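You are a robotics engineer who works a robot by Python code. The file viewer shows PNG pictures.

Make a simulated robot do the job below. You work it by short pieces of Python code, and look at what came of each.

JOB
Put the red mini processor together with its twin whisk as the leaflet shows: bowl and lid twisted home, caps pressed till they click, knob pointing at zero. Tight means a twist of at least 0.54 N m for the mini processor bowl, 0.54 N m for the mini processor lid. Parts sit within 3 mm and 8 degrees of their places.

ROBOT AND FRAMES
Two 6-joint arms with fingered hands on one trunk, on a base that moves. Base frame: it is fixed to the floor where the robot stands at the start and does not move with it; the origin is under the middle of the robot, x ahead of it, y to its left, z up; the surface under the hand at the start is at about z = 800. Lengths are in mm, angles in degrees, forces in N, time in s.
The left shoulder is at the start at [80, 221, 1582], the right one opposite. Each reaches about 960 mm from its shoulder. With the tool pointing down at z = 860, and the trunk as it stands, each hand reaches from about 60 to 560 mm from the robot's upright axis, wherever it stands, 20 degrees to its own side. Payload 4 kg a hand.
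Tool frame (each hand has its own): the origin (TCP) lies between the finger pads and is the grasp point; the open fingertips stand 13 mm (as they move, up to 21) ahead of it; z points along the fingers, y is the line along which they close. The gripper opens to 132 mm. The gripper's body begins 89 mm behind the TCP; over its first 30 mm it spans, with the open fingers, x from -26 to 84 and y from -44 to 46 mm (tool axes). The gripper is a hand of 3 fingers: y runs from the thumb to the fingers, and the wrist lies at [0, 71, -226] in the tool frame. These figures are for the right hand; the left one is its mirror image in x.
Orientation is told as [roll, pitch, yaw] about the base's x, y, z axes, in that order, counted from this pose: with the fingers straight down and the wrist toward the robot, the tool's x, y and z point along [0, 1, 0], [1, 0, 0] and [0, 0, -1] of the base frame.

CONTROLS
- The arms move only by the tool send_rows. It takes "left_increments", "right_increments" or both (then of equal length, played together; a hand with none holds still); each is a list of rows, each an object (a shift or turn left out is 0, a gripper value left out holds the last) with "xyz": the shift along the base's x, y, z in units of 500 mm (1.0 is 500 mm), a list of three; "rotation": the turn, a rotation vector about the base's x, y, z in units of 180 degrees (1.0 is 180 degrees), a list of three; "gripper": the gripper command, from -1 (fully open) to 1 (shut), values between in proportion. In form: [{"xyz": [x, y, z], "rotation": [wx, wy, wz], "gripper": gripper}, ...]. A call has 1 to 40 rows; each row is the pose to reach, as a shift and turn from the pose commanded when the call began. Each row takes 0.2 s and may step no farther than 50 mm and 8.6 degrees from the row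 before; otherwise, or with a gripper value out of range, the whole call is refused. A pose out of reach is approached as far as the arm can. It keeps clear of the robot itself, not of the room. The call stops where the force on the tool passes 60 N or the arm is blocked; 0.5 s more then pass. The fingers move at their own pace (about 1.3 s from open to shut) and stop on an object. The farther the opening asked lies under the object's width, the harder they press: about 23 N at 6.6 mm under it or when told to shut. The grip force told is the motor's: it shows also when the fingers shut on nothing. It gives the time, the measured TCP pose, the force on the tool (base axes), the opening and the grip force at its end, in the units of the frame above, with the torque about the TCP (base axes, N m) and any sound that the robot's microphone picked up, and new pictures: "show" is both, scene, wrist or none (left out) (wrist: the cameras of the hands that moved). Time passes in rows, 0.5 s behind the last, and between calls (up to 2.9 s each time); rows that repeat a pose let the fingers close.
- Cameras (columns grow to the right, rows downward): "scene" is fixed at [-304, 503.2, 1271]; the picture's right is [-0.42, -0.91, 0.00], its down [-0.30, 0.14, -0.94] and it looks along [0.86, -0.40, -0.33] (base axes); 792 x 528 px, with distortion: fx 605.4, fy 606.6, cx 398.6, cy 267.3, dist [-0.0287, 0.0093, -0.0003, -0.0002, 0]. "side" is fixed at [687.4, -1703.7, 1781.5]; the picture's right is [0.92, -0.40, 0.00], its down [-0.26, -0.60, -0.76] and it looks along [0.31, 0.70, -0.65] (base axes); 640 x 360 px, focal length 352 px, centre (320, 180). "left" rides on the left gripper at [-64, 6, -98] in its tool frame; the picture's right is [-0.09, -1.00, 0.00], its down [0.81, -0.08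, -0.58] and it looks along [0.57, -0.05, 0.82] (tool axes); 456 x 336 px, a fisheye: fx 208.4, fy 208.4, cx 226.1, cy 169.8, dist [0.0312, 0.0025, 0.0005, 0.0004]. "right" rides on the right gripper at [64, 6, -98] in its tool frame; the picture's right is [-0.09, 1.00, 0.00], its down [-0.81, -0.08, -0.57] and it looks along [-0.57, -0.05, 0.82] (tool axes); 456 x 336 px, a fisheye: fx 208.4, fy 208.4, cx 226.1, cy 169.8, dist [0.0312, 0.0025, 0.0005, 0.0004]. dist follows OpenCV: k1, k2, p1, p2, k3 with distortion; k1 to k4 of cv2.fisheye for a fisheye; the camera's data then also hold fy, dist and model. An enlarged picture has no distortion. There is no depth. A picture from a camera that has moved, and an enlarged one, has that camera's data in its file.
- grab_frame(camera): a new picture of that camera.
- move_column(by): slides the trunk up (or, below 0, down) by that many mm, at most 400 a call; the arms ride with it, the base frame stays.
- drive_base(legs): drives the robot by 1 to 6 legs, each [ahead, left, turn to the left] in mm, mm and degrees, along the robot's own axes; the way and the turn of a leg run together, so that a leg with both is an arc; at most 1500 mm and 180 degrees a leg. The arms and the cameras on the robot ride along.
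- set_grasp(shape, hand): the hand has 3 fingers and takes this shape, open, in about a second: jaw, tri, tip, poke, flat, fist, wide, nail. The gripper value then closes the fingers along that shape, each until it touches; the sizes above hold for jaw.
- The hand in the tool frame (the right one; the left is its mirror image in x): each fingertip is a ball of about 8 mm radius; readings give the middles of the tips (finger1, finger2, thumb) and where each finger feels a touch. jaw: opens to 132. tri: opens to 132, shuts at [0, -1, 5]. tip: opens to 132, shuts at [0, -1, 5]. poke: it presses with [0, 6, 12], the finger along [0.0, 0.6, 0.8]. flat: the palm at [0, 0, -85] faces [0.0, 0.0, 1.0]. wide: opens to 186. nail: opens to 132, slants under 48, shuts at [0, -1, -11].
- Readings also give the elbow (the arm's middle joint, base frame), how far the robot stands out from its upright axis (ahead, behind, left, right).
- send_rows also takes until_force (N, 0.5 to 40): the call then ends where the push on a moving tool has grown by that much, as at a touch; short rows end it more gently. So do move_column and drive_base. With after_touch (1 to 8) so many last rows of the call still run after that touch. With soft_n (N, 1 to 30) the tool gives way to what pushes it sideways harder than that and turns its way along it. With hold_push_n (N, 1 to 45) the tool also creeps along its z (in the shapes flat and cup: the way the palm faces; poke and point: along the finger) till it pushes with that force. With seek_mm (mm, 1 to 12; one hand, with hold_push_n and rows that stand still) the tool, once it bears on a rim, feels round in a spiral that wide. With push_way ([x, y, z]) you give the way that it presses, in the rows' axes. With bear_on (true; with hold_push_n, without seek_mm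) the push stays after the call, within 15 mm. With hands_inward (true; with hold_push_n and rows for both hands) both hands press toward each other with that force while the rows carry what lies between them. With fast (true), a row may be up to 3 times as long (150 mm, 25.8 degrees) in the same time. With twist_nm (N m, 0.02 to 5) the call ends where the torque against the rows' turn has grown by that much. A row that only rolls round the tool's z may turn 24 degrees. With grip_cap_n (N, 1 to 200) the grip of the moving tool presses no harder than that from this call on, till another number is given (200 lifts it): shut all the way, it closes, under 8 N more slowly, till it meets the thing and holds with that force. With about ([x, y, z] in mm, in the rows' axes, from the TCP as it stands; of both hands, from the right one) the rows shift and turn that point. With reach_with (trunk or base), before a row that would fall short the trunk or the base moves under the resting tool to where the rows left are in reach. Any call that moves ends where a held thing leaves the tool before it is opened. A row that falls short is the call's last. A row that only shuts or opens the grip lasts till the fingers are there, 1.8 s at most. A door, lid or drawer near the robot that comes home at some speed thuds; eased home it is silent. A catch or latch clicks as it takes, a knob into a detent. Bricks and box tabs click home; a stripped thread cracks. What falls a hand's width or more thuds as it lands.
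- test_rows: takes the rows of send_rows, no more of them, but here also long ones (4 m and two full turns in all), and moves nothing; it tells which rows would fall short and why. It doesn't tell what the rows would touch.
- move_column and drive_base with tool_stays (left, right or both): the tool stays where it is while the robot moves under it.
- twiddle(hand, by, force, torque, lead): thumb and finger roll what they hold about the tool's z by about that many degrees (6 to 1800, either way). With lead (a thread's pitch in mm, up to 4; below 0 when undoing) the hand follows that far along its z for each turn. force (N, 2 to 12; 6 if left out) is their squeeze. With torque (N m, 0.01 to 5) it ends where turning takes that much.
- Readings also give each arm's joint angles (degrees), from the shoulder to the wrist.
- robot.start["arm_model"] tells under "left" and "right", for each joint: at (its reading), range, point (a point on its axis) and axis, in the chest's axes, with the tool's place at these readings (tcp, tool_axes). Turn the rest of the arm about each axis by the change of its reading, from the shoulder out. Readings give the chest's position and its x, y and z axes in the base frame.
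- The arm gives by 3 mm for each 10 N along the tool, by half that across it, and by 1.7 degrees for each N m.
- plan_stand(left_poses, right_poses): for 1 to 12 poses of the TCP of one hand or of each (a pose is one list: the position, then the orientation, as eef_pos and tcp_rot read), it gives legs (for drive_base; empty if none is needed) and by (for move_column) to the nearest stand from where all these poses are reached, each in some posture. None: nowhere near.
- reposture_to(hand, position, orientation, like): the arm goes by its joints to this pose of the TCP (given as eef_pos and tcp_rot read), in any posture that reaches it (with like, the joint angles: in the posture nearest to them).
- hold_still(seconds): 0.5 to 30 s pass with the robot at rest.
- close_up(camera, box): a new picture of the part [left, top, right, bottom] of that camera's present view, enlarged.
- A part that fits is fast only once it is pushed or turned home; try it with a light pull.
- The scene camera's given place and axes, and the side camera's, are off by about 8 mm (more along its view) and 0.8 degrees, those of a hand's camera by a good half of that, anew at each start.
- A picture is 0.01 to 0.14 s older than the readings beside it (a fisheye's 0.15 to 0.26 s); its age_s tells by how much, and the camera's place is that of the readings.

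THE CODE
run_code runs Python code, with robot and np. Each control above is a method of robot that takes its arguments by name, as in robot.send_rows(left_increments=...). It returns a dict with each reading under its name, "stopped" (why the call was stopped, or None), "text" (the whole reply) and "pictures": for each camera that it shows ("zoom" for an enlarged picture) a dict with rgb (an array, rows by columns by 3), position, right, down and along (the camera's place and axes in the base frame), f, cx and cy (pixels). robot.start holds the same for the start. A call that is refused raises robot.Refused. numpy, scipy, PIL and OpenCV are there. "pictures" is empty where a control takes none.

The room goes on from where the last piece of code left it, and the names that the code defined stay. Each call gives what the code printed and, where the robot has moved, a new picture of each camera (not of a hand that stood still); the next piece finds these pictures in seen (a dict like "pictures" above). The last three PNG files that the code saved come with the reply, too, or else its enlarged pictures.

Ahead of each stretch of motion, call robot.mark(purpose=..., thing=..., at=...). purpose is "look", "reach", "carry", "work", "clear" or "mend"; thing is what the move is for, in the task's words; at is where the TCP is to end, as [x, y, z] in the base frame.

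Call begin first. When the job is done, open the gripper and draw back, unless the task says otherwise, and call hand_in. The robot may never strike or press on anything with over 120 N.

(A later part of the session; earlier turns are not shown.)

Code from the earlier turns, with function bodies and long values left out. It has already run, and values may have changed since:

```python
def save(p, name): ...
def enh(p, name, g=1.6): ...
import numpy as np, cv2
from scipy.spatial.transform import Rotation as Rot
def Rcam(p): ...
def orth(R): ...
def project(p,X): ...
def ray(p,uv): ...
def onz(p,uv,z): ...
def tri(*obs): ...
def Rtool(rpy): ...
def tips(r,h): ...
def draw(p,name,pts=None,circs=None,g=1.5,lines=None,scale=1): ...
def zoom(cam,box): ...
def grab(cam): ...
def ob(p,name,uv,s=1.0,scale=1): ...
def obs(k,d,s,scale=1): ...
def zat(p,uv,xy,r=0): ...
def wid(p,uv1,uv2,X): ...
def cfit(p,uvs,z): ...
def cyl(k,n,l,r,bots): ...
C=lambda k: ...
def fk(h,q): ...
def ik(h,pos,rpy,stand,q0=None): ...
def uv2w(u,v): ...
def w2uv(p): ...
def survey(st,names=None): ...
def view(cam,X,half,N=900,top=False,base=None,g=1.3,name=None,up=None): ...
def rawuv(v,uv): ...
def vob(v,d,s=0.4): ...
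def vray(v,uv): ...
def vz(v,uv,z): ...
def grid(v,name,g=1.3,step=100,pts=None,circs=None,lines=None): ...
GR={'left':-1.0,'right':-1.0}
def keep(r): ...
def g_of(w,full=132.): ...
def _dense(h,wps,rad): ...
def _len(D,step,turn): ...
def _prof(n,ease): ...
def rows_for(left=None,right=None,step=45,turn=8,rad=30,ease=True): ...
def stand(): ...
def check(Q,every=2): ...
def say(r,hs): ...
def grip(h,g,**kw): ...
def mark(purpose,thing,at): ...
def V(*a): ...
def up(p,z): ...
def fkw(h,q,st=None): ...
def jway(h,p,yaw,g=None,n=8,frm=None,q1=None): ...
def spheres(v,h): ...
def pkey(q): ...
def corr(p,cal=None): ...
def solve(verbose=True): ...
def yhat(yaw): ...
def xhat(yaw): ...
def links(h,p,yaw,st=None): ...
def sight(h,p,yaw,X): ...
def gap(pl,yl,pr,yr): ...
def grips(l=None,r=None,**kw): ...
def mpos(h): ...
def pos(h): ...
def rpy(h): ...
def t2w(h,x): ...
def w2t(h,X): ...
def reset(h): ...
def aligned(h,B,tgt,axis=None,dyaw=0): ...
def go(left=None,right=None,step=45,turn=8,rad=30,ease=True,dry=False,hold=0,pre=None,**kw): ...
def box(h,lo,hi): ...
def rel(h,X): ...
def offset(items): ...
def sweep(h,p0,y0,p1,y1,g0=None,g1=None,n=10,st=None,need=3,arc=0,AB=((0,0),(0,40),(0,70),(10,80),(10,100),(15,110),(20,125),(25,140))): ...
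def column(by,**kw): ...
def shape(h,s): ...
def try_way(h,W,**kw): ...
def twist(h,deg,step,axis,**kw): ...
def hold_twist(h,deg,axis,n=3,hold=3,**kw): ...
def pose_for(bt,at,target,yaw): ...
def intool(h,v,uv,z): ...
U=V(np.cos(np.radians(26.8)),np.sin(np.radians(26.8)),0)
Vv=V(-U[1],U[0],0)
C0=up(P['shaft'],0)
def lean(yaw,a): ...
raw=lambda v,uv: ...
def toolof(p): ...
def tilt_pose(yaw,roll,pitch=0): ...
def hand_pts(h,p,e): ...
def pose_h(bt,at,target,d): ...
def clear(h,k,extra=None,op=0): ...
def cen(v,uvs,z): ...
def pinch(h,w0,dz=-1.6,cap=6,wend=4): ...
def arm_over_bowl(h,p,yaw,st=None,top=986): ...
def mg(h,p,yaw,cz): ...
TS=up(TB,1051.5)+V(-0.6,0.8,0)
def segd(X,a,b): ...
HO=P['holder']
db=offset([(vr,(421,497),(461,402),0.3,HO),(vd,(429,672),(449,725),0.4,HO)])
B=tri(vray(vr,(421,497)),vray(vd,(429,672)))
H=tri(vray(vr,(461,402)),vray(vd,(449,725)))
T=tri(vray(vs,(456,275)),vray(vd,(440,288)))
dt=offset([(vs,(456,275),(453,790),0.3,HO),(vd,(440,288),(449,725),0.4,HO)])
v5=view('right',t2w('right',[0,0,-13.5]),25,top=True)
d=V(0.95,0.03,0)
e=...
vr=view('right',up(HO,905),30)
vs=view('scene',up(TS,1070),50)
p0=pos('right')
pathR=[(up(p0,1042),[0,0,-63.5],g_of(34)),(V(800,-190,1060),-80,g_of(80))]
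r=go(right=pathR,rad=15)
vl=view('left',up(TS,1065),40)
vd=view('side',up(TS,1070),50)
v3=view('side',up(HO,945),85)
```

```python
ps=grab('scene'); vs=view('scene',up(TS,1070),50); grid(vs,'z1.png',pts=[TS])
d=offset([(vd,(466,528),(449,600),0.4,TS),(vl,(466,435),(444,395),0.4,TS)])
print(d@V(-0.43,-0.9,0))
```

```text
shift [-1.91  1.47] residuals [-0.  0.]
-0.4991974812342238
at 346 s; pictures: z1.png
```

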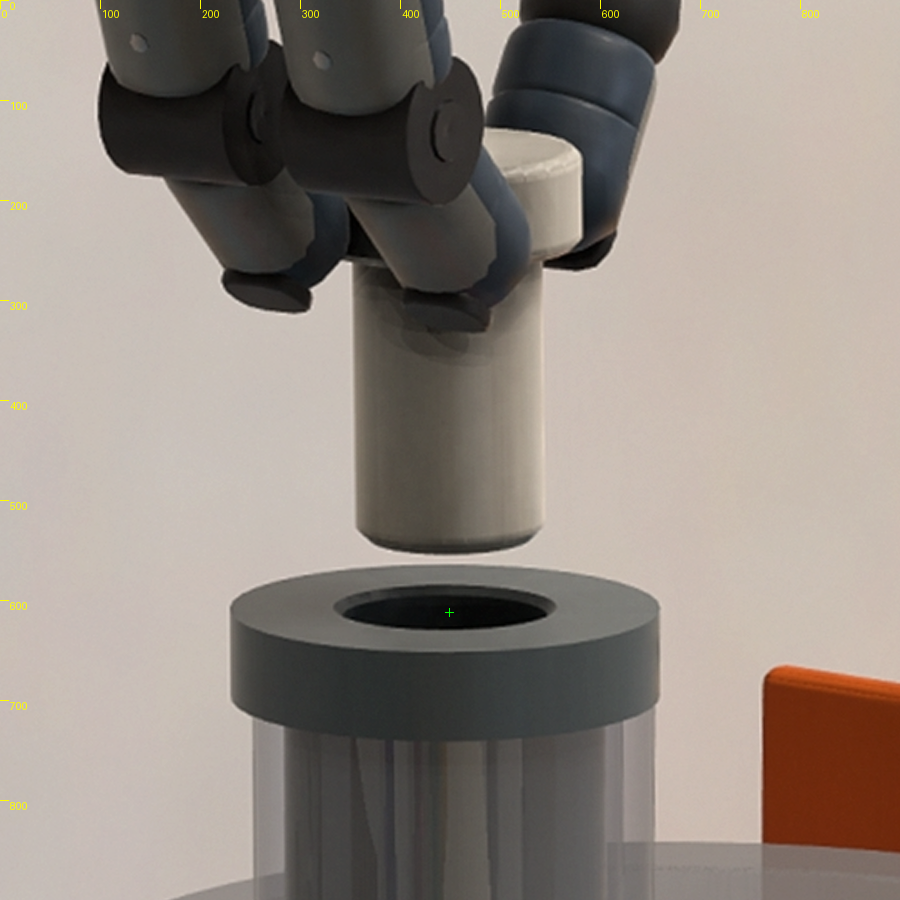

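```python
p0=pos('left'); y=rpy('left')[2]; d=V(-1.5,0.9,0); e=lean(y,1.0)
mark('carry','white pusher',up(p0+d,1061))
r=go(left=[(p0+d+[0,0,-4],e,None),(up(p0+d,1055),e,None)],step=5,rad=1,until_force=6)
vd=view('side',up(TS,1040),50); grid(vd,'z2.png',pts=[TS])
vs=view('scene',up(TS,1040),50); grid(vs,'z3.png',pts=[TS])
```

```text
(left off plan by [ 1.79 -0.08 10.8 ] [ 0.   -0.1  -0.26] )
STOPPED: stopped in row 10 (left hand): the force on the tool changed by as much as was asked; the commanded pose now lies on the row's line, as far along as the tool got
left t 348.7 pos [669.9, 61.8, 1065.8] rot [0.0, -1.1, 124.1] F [-0.8, 0.1, 1.9] T [-0.05, 0.0, 0.01] w 22.2 grip 8.0 tips [[-12.5, 18.6, 4.8], [11.5, 19.1, 5.2], [0.1, -19.8, 4.1]] chest z 1579.8
  > left_touch: [[-9.0, 13.9, 5.6], [7.2, 13.7, 4.8], [0.1, -15.5, 6.2]]
  > left joints allow a turn about the tool's z of: [60.0, -40.0]
  > stopped in row 10 (left hand): the force on the tool changed by as much as was asked; the commanded pose now lies on the row's line, as far along as the tool got
at 349 s; pictures: scene, left, side, z2.png, z3.png
```

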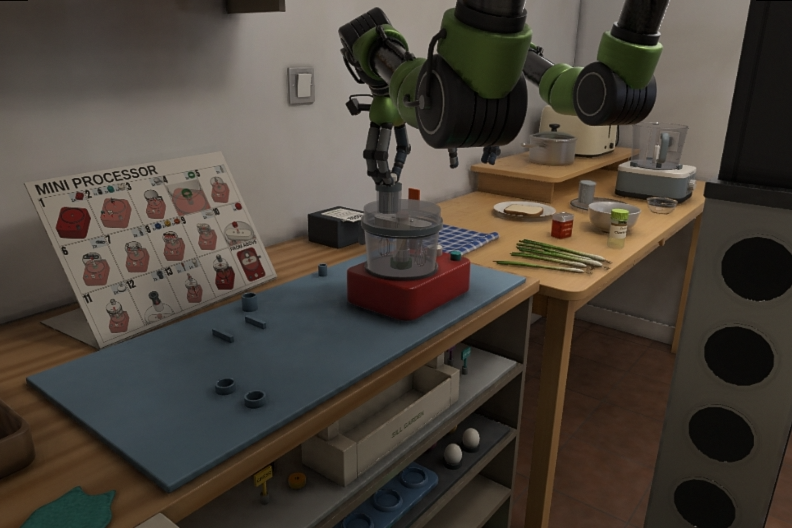

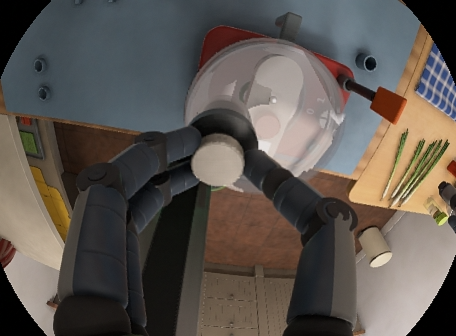

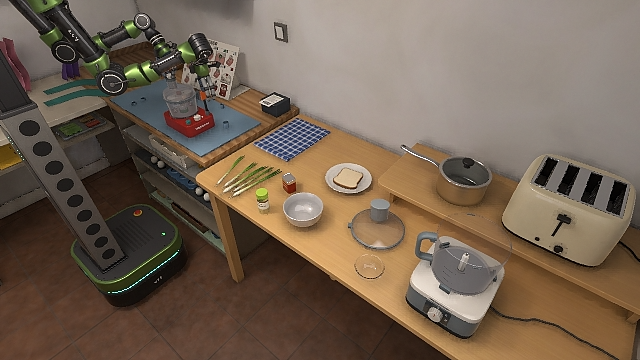

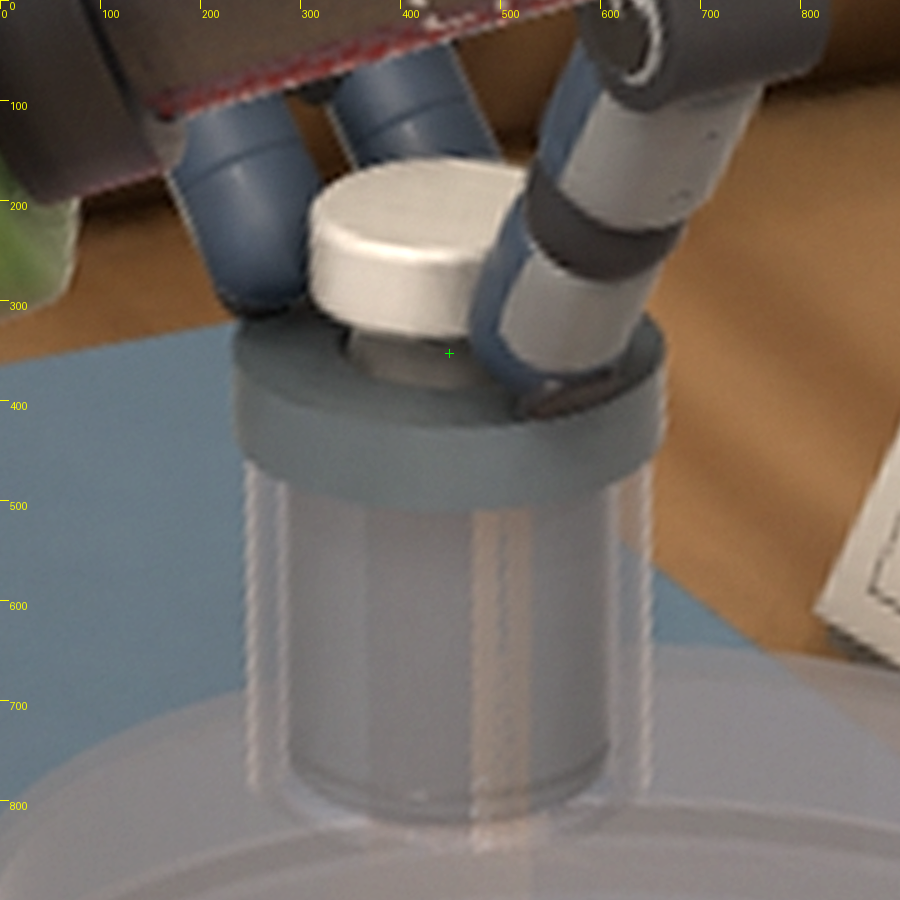

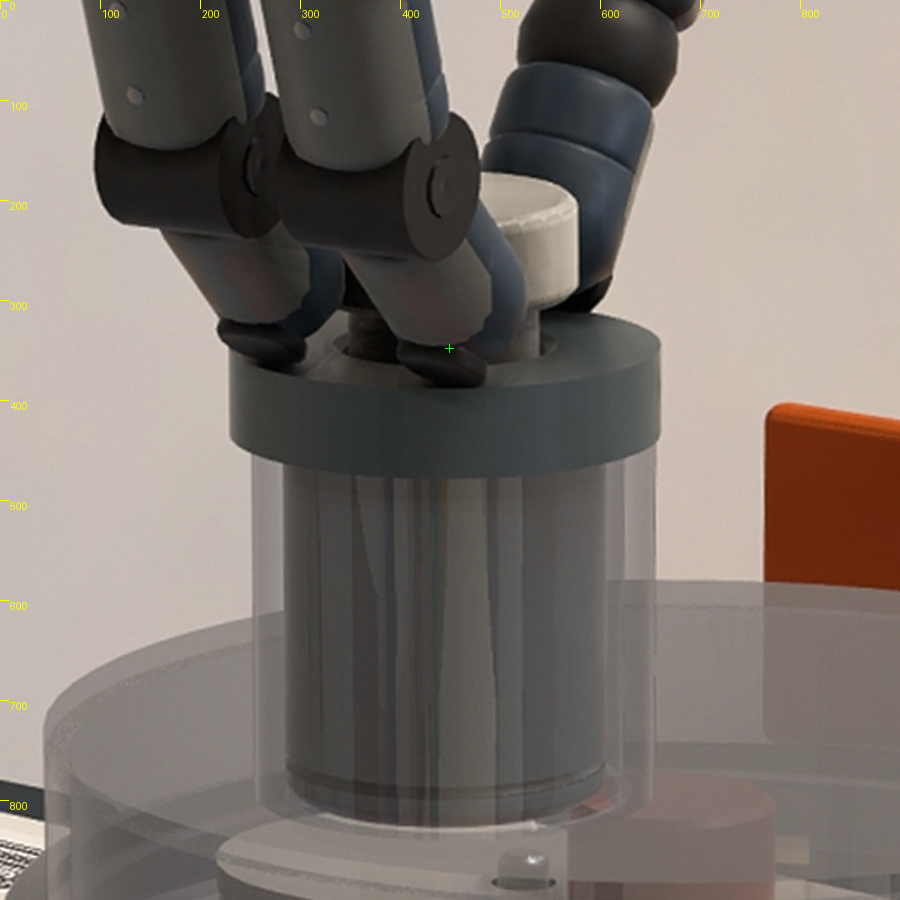

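```python
p0=pos('left'); y=rpy('left')[2]
mark('clear','white pusher',up(p0,1088))
r=go(left=[(up(p0,1088),y,g_of(44,186))],pre={'left':(g_of(42,186),1.5)},step=12)
vd=view('side',up(TS,1040),50); grid(vd,'z2.png',pts=[TS])
vs=view('scene',up(TS,1040),50); grid(vs,'z3.png',pts=[TS])
```

```text
(left est [ 669.1    61.62 1088.07] meas-plan [-2.3 -0.5  0.2] [-0.2 -0.1 -0.1] )
left t 350.1 pos [667.6, 61.3, 1088.2] rot [-0.2, -0.1, 124.0] F [-1.0, 0.5, 0.0] T [-0.03, 0.0, 0.0] w 42.8 grip 0.1 tips [[-12.0, 30.1, 5.8], [11.2, 29.6, 4.3], [0.7, -31.4, 5.2]] chest z 1579.9
  > left joints allow a turn about the tool's z of: [50.0, -40.0]
at 350 s; pictures: scene, left, side, z2.png, z3.png
```

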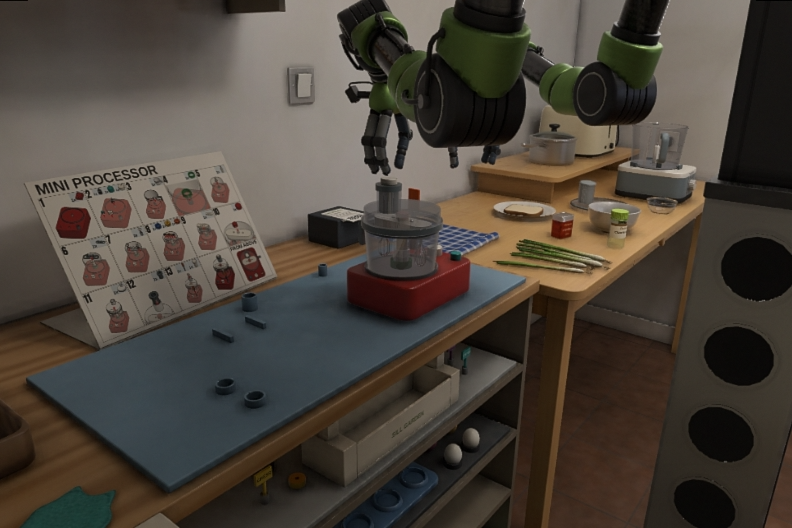

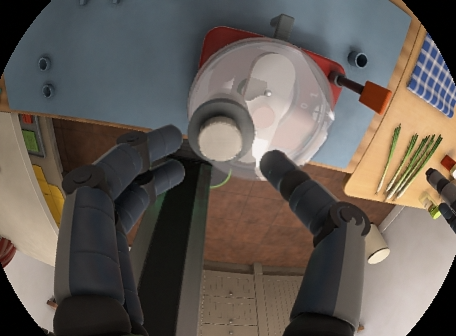

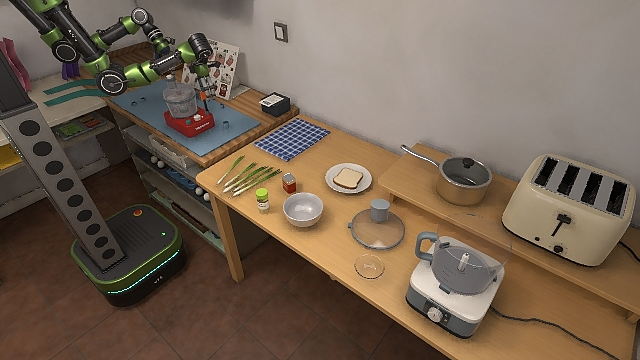

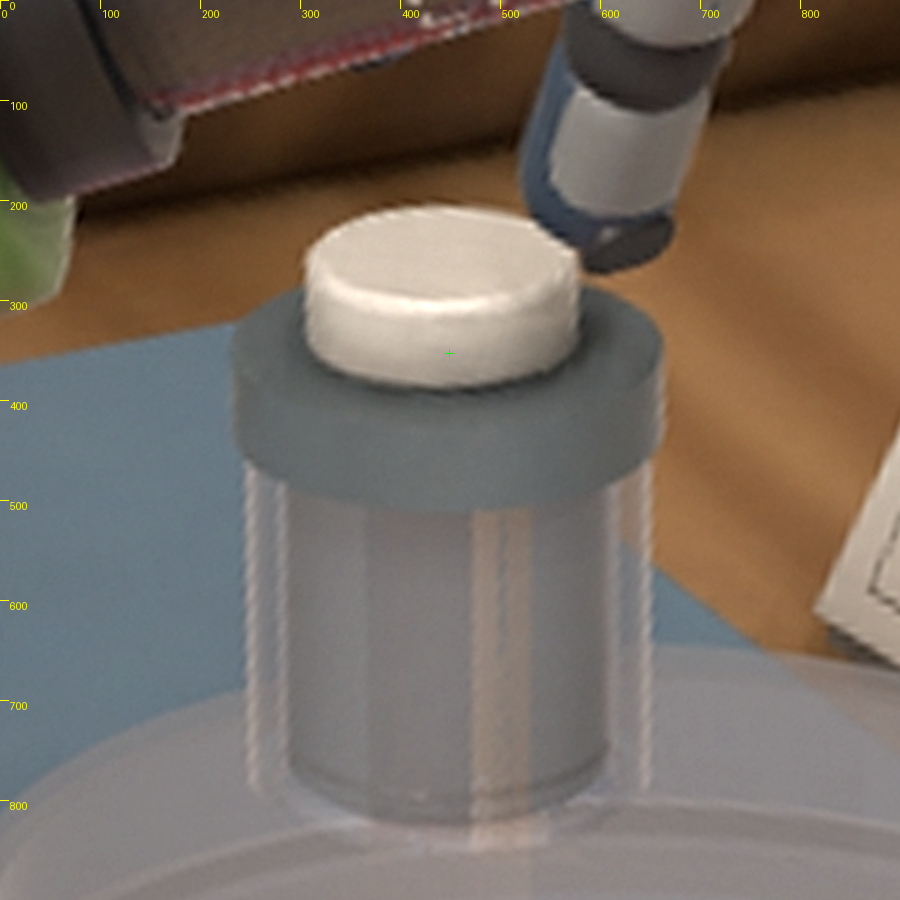

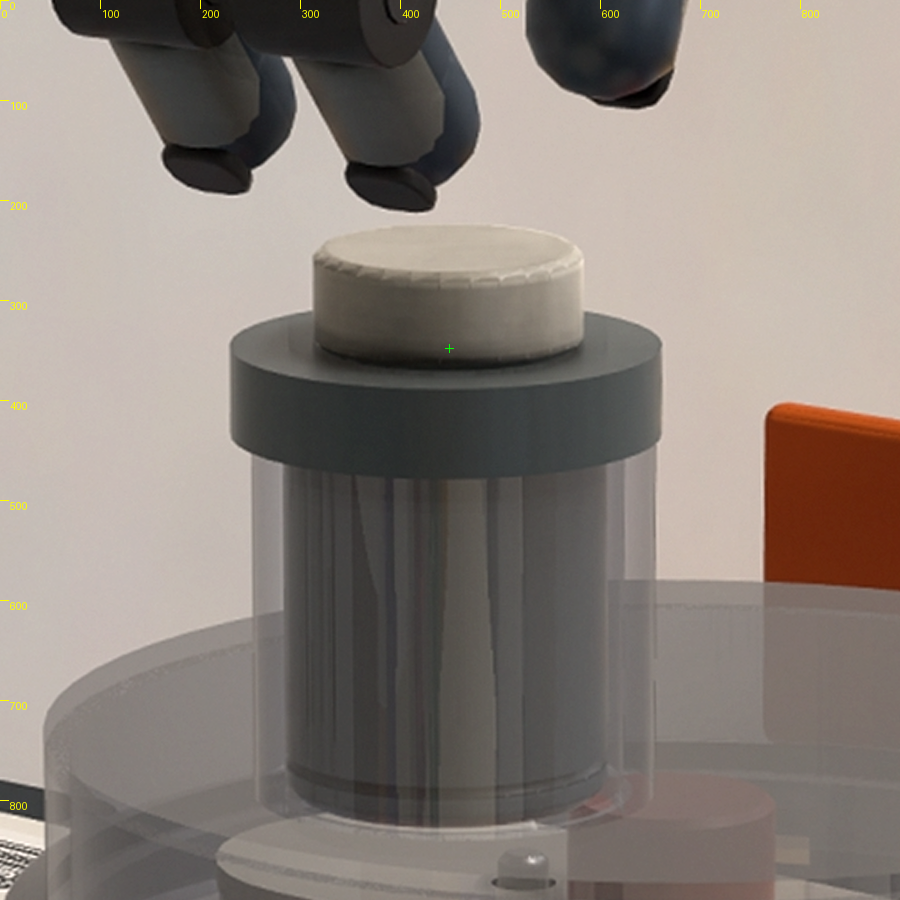

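```python
y=124.2
pp=up(TS,1082)+7*yhat(y)
mark('work','white pusher',up(pp,1075))
r=go(left=[(pp,y,1.0)],step=4,hold=2,grip_cap_n=200)
rows=[dict(xyz=[0,0,(-2.0-1.5*i)/500]) for i in range(9)]
r=keep(robot.send_rows(left_increments=rows,until_force=13)); reset('left'); say(r,['left'])
vs=view('scene',up(TS,1040),50); grid(vs,'z3.png',pts=[TS])
```

```text
(left est [ 663.4    67.99 1082.28] meas-plan [-1.85  0.17  0.8 ] [-0.2 -0.1 -0.2] )
left t 352.3 pos [662.2, 68.1, 1082.8] rot [-0.2, -0.1, 124.0] F [0.1, 0.1, -0.3] T [0.0, 0.02, 0.0] w 0.0 grip 23.1 tips [[-11.5, 1.6, 4.2], [12.0, 3.4, 3.1], [-0.8, -0.1, 1.2]] chest z 1579.9
  > left_mean force: [-0.03, 0.15, -0.31]
  > right_mean force: [0.15, 0.24, 0.15]
  > left joints allow a turn about the tool's z of: [50.0, -40.0]
STOPPED: stopped in row 9 (left hand): the force on the tool changed by as much as was asked; the commanded pose now lies on the row's line, as far along as the tool got
left t 354.9 pos [664.2, 68.4, 1075.5] rot [-0.3, -0.1, 124.0] F [-0.5, 0.2, 1.9] T [-0.01, 0.0, -0.01] w 0.0 grip 23.4 tips [[-12.3, 0.9, 3.1], [12.0, 3.4, 3.1], [-0.8, -0.1, 1.2]] chest z 1578.9
  > left joints allow a turn about the tool's z of: [50.0, -40.0]
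  > stopped in row 9 (left hand): the force on the tool changed by as much as was asked; the commanded pose now lies on the row's line, as far along as the tool got
at 355 s; pictures: scene, left, side, z3.png
```

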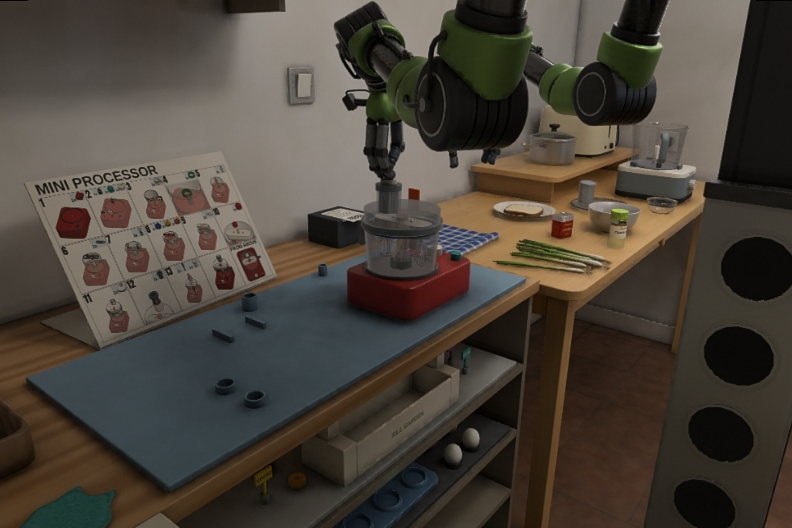

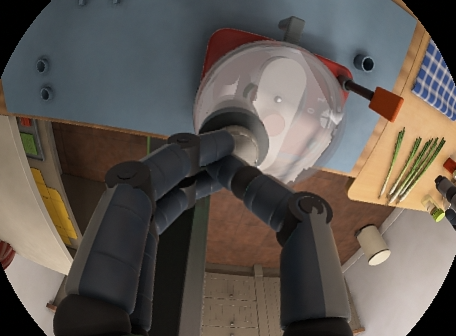

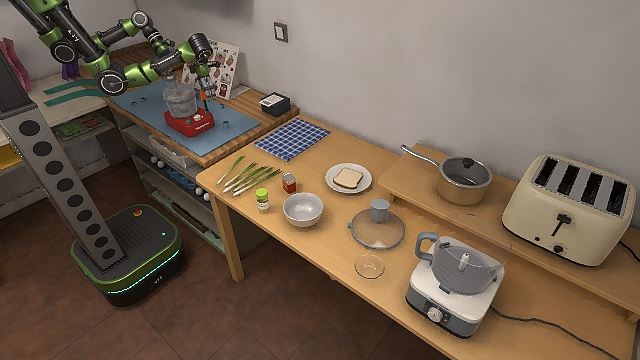

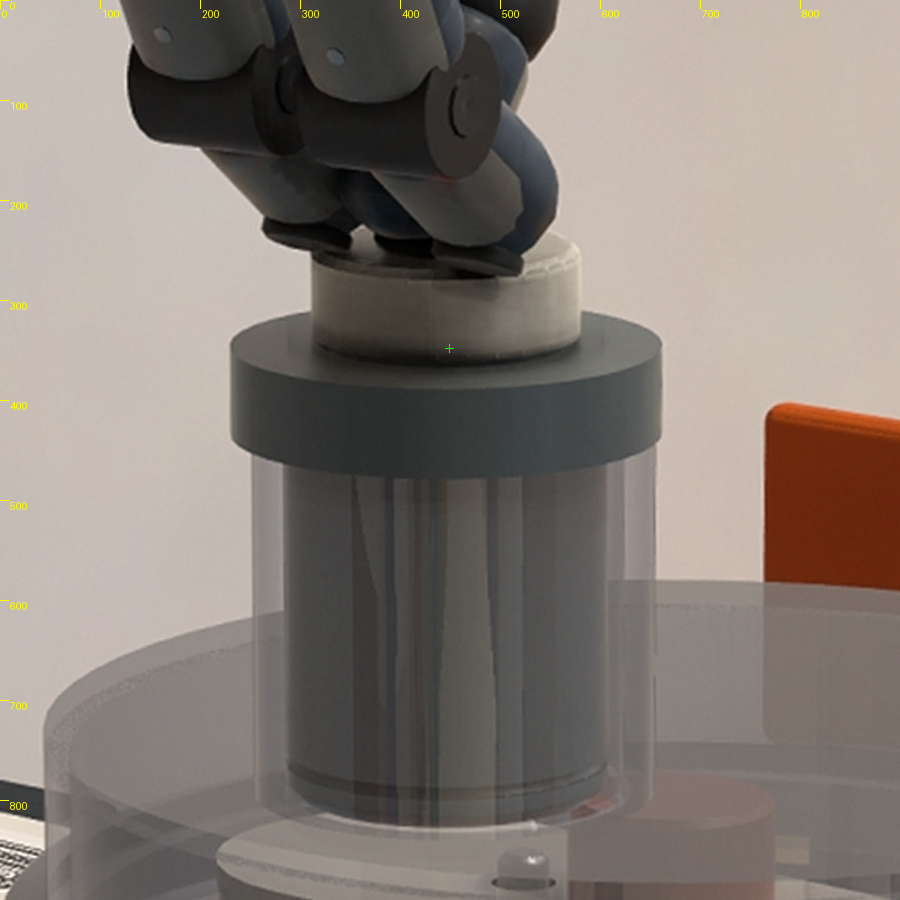

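```python
p0=pos('left')
pathL=[(up(p0,1105),y,g_of(20,186)),(V(640,270,1110),130,g_of(132,186))]
pathR=[(pos('right'),rpy('right'),-1.0)]
go(left=pathL,right=pathR,dry=True,rad=15)
mark('clear','mini processor',V(640,270,1110))
r=go(left=pathL,right=pathR,rad=15,hold=1)
vs=view('scene',up(C0,950),140); grid(vs,'z1.png')
vd=view('side',up(C0-20*Vv,950),150); grid(vd,'z2.png')
pr=grab('right'); vr=view('right',up(C0-100*Vv,902),85,top=True); grid(vr,'z3.png')
```

```text
left rows 7 joint margins [28, 23, 19, 17, 17] end q [ -4.  16.   0.  98.  39. -98. 118.]
right rows 7 joint margins [5, 5, 5, 5, 5] end q [  28.   11.    0.   97.   42. -110.   93.]
every row is in reach
left 
  (left est [ 639.44  270.31 1109.34] meas-plan [-1.6  0.9 -1.9] [ 0.3 -0.2  0.3] )
  (right est [ 799.06 -190.4  1060.67] meas-plan [-2.39 -0.45  0.2 ] [ 0.13 -0.16  0.13] )
left t 357.1 pos [638.4, 270.9, 1108.1] rot [0.3, -0.2, 130.3] F [-0.3, -0.4, 0.6] T [0.01, 0.02, 0.01] w 128.7 grip 0.1 tips [[-12.2, 71.7, 6.7], [11.0, 70.9, 6.2], [-0.1, -74.3, 4.2]] chest z 1579.6
right t 357.1 pos [797.5, -190.7, 1060.8] rot [0.2, -0.2, -79.8] F [0.3, 0.4, 0.0] T [0.0, 0.01, -0.01] w 132.2 grip 0.0 tips [[11.9, 74.9, 6.3], [-11.7, 74.4, 5.3], [0.2, -74.9, 3.9]] chest z 1579.6
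  > left joints allow a turn about the tool's z of: [30.0, -50.0]
  > right joints allow a turn about the tool's z of: [80.0, 0.0]
at 357 s; pictures: scene, right, left, side, z1.png, z2.png, z3.png
```

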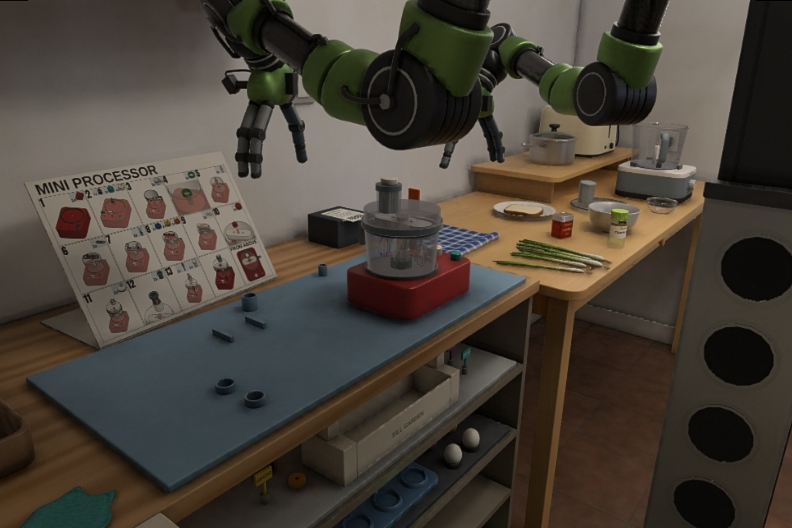

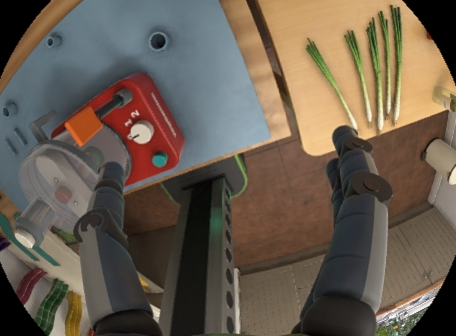

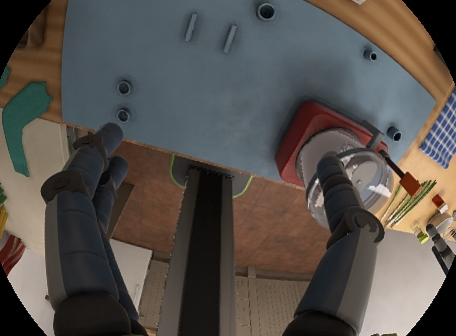

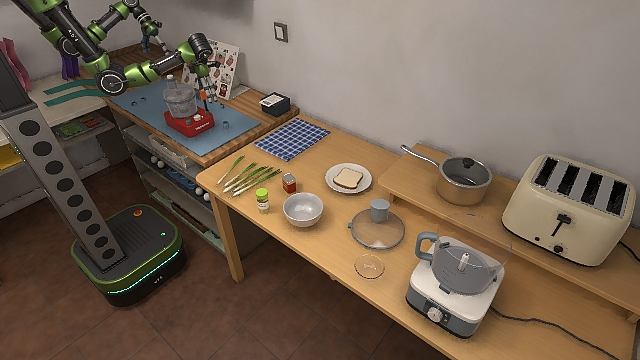

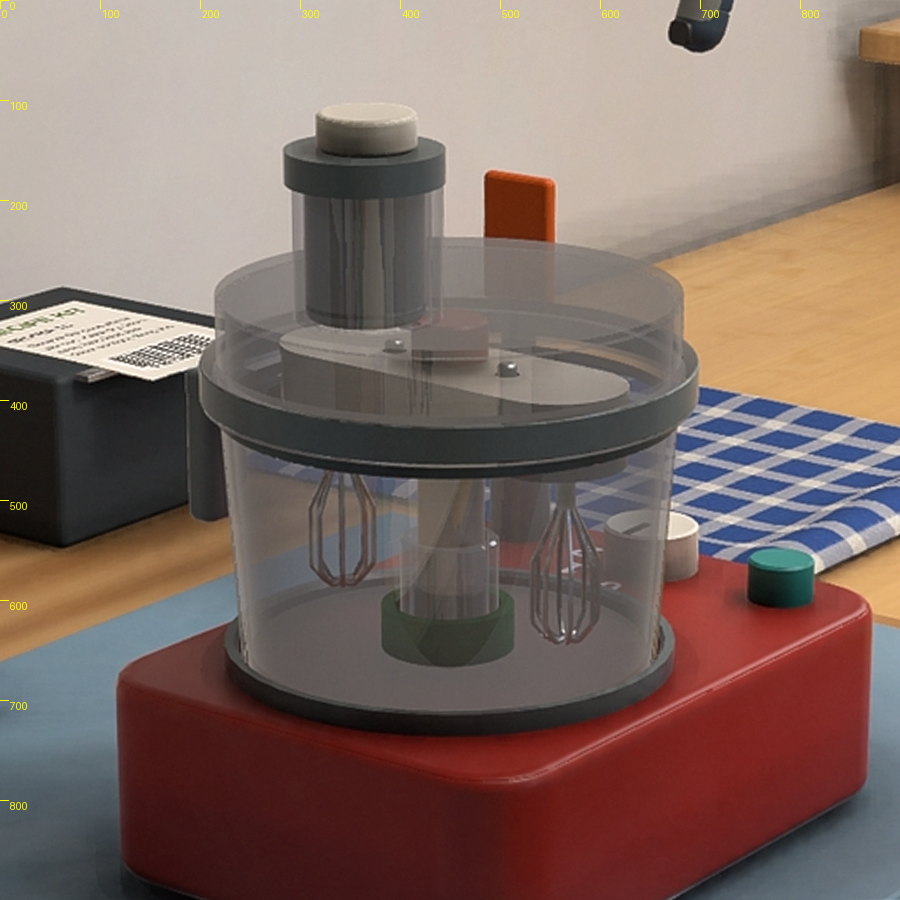

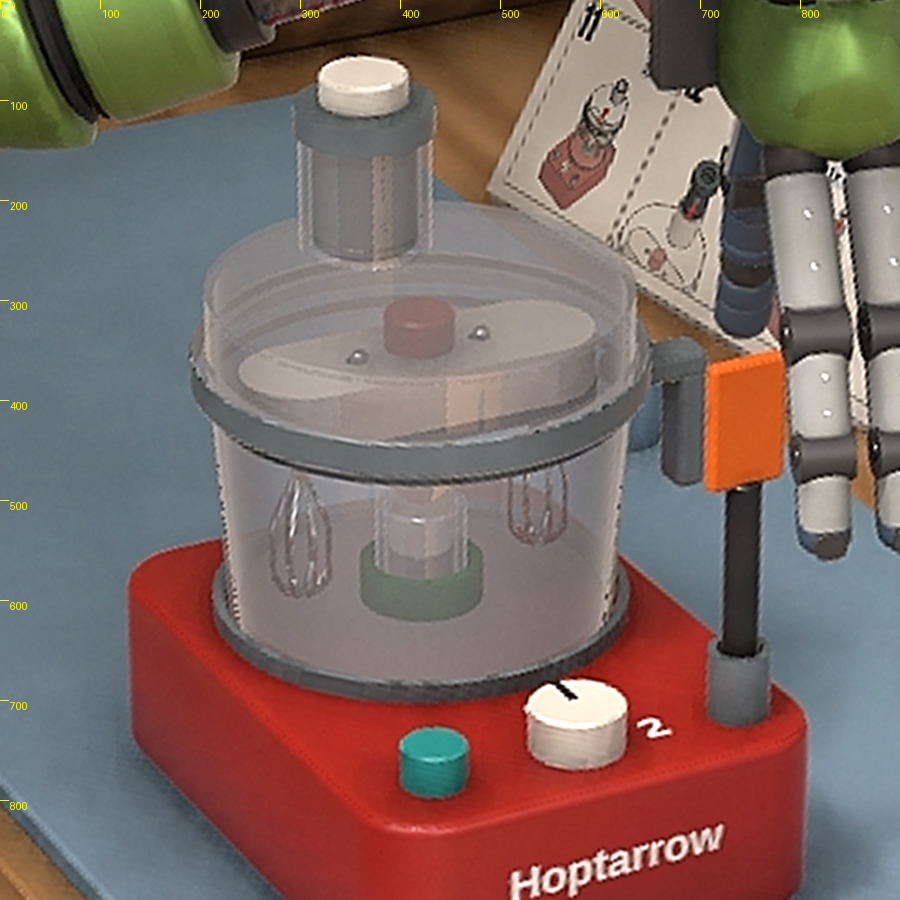

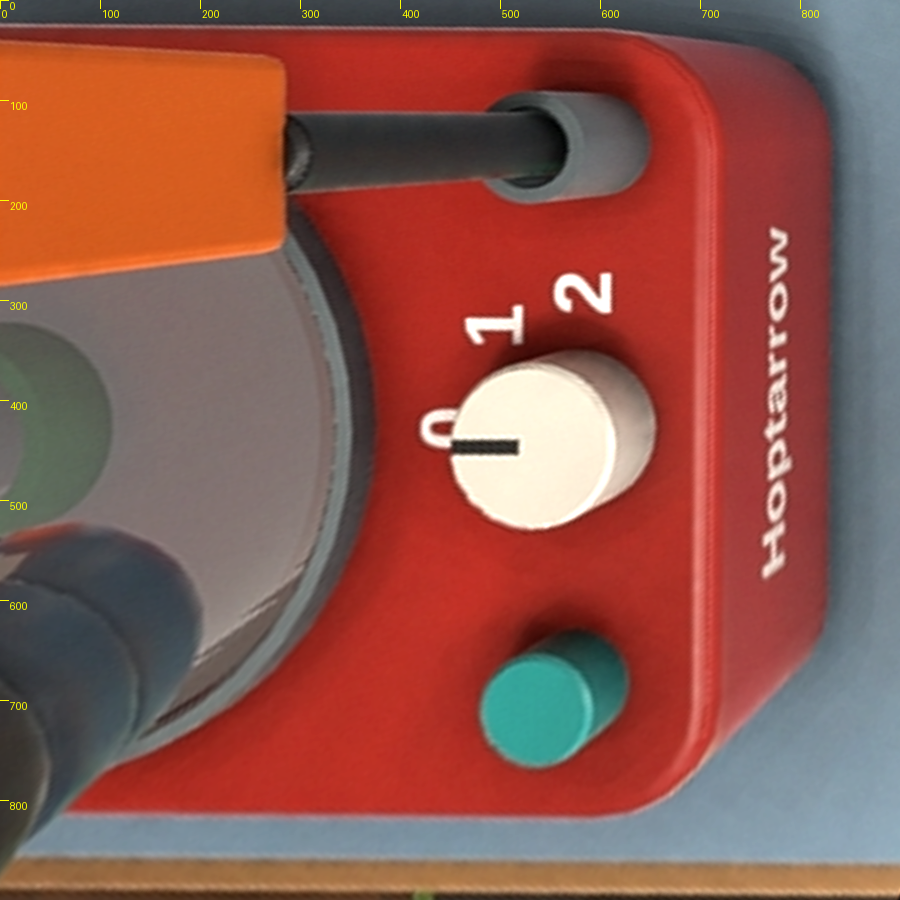

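```python
v1=view('scene',up(C0,982),45); grid(v1,'z1.png')
v2=view('scene',up(C0,912),45); grid(v2,'z2.png')
a=tri(vray(vs,(395,342)),vray(vd,(480,331))); b=tri(vray(vs,(509,367)),vray(vd,(358,356))); print(a,b,np.degrees(np.arctan2(*(a[0]-b[0])[1::-1])))
t=tri(vray(vs,(366,114)),vray(vd,(364,72))); print(t,np.degrees(np.arctan2(*(t[0]-C0)[1::-1])))
s1=vz(vr,(287,60),961); s2=vz(vr,(287,250),961); print(np.degrees(np.arctan2(*(s1-s2)[1::-1])))
```

```text
(array([706.08,  35.08, 980.98]), array([0.1, 0.1])) (array([665.27,  15.85, 980.66]), array([0., 0.])) 25.240480349756496
(array([ 667.35,   62.45, 1062.97]), array([0.4, 0.4])) 117.62922619014573
27.199999999999374
at 357 s; pictures: z1.png, z2.png
```

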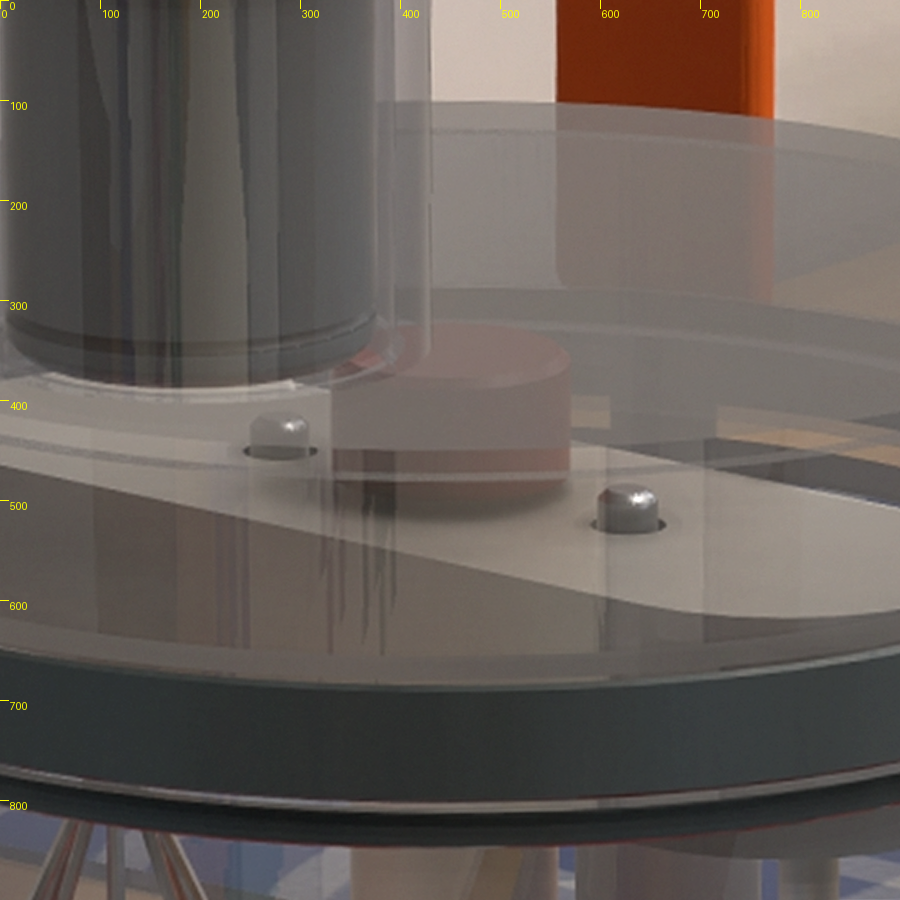

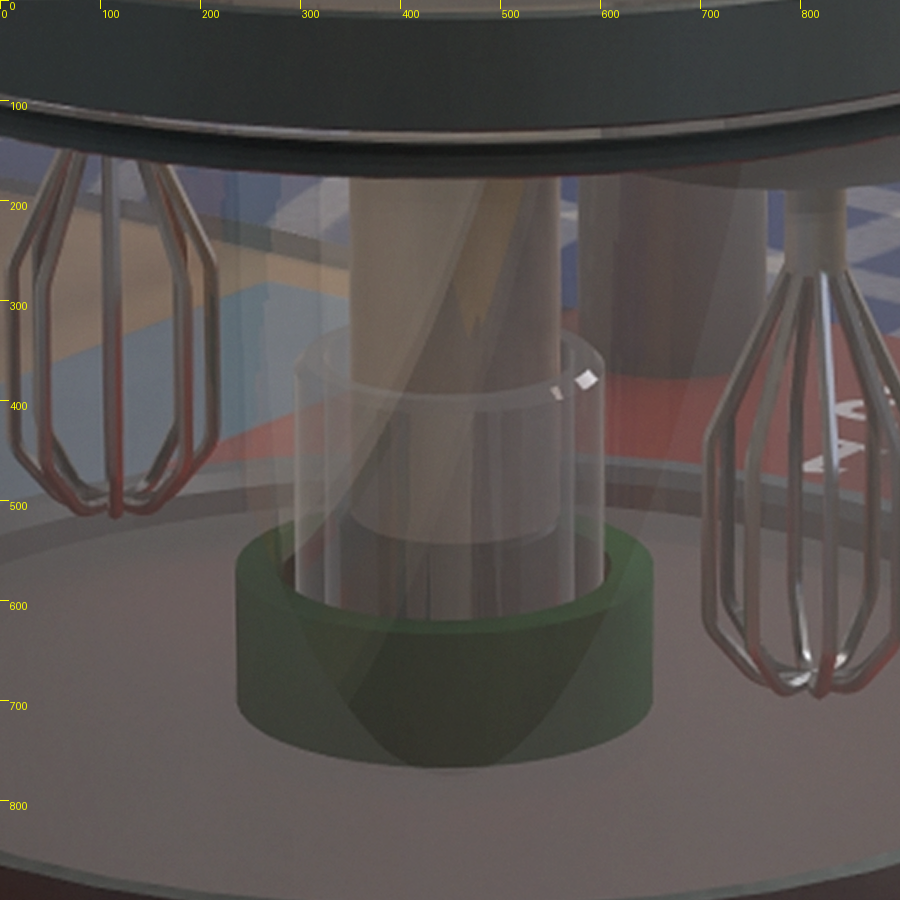

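Request:
hand_in()

```text
Handed in.
```

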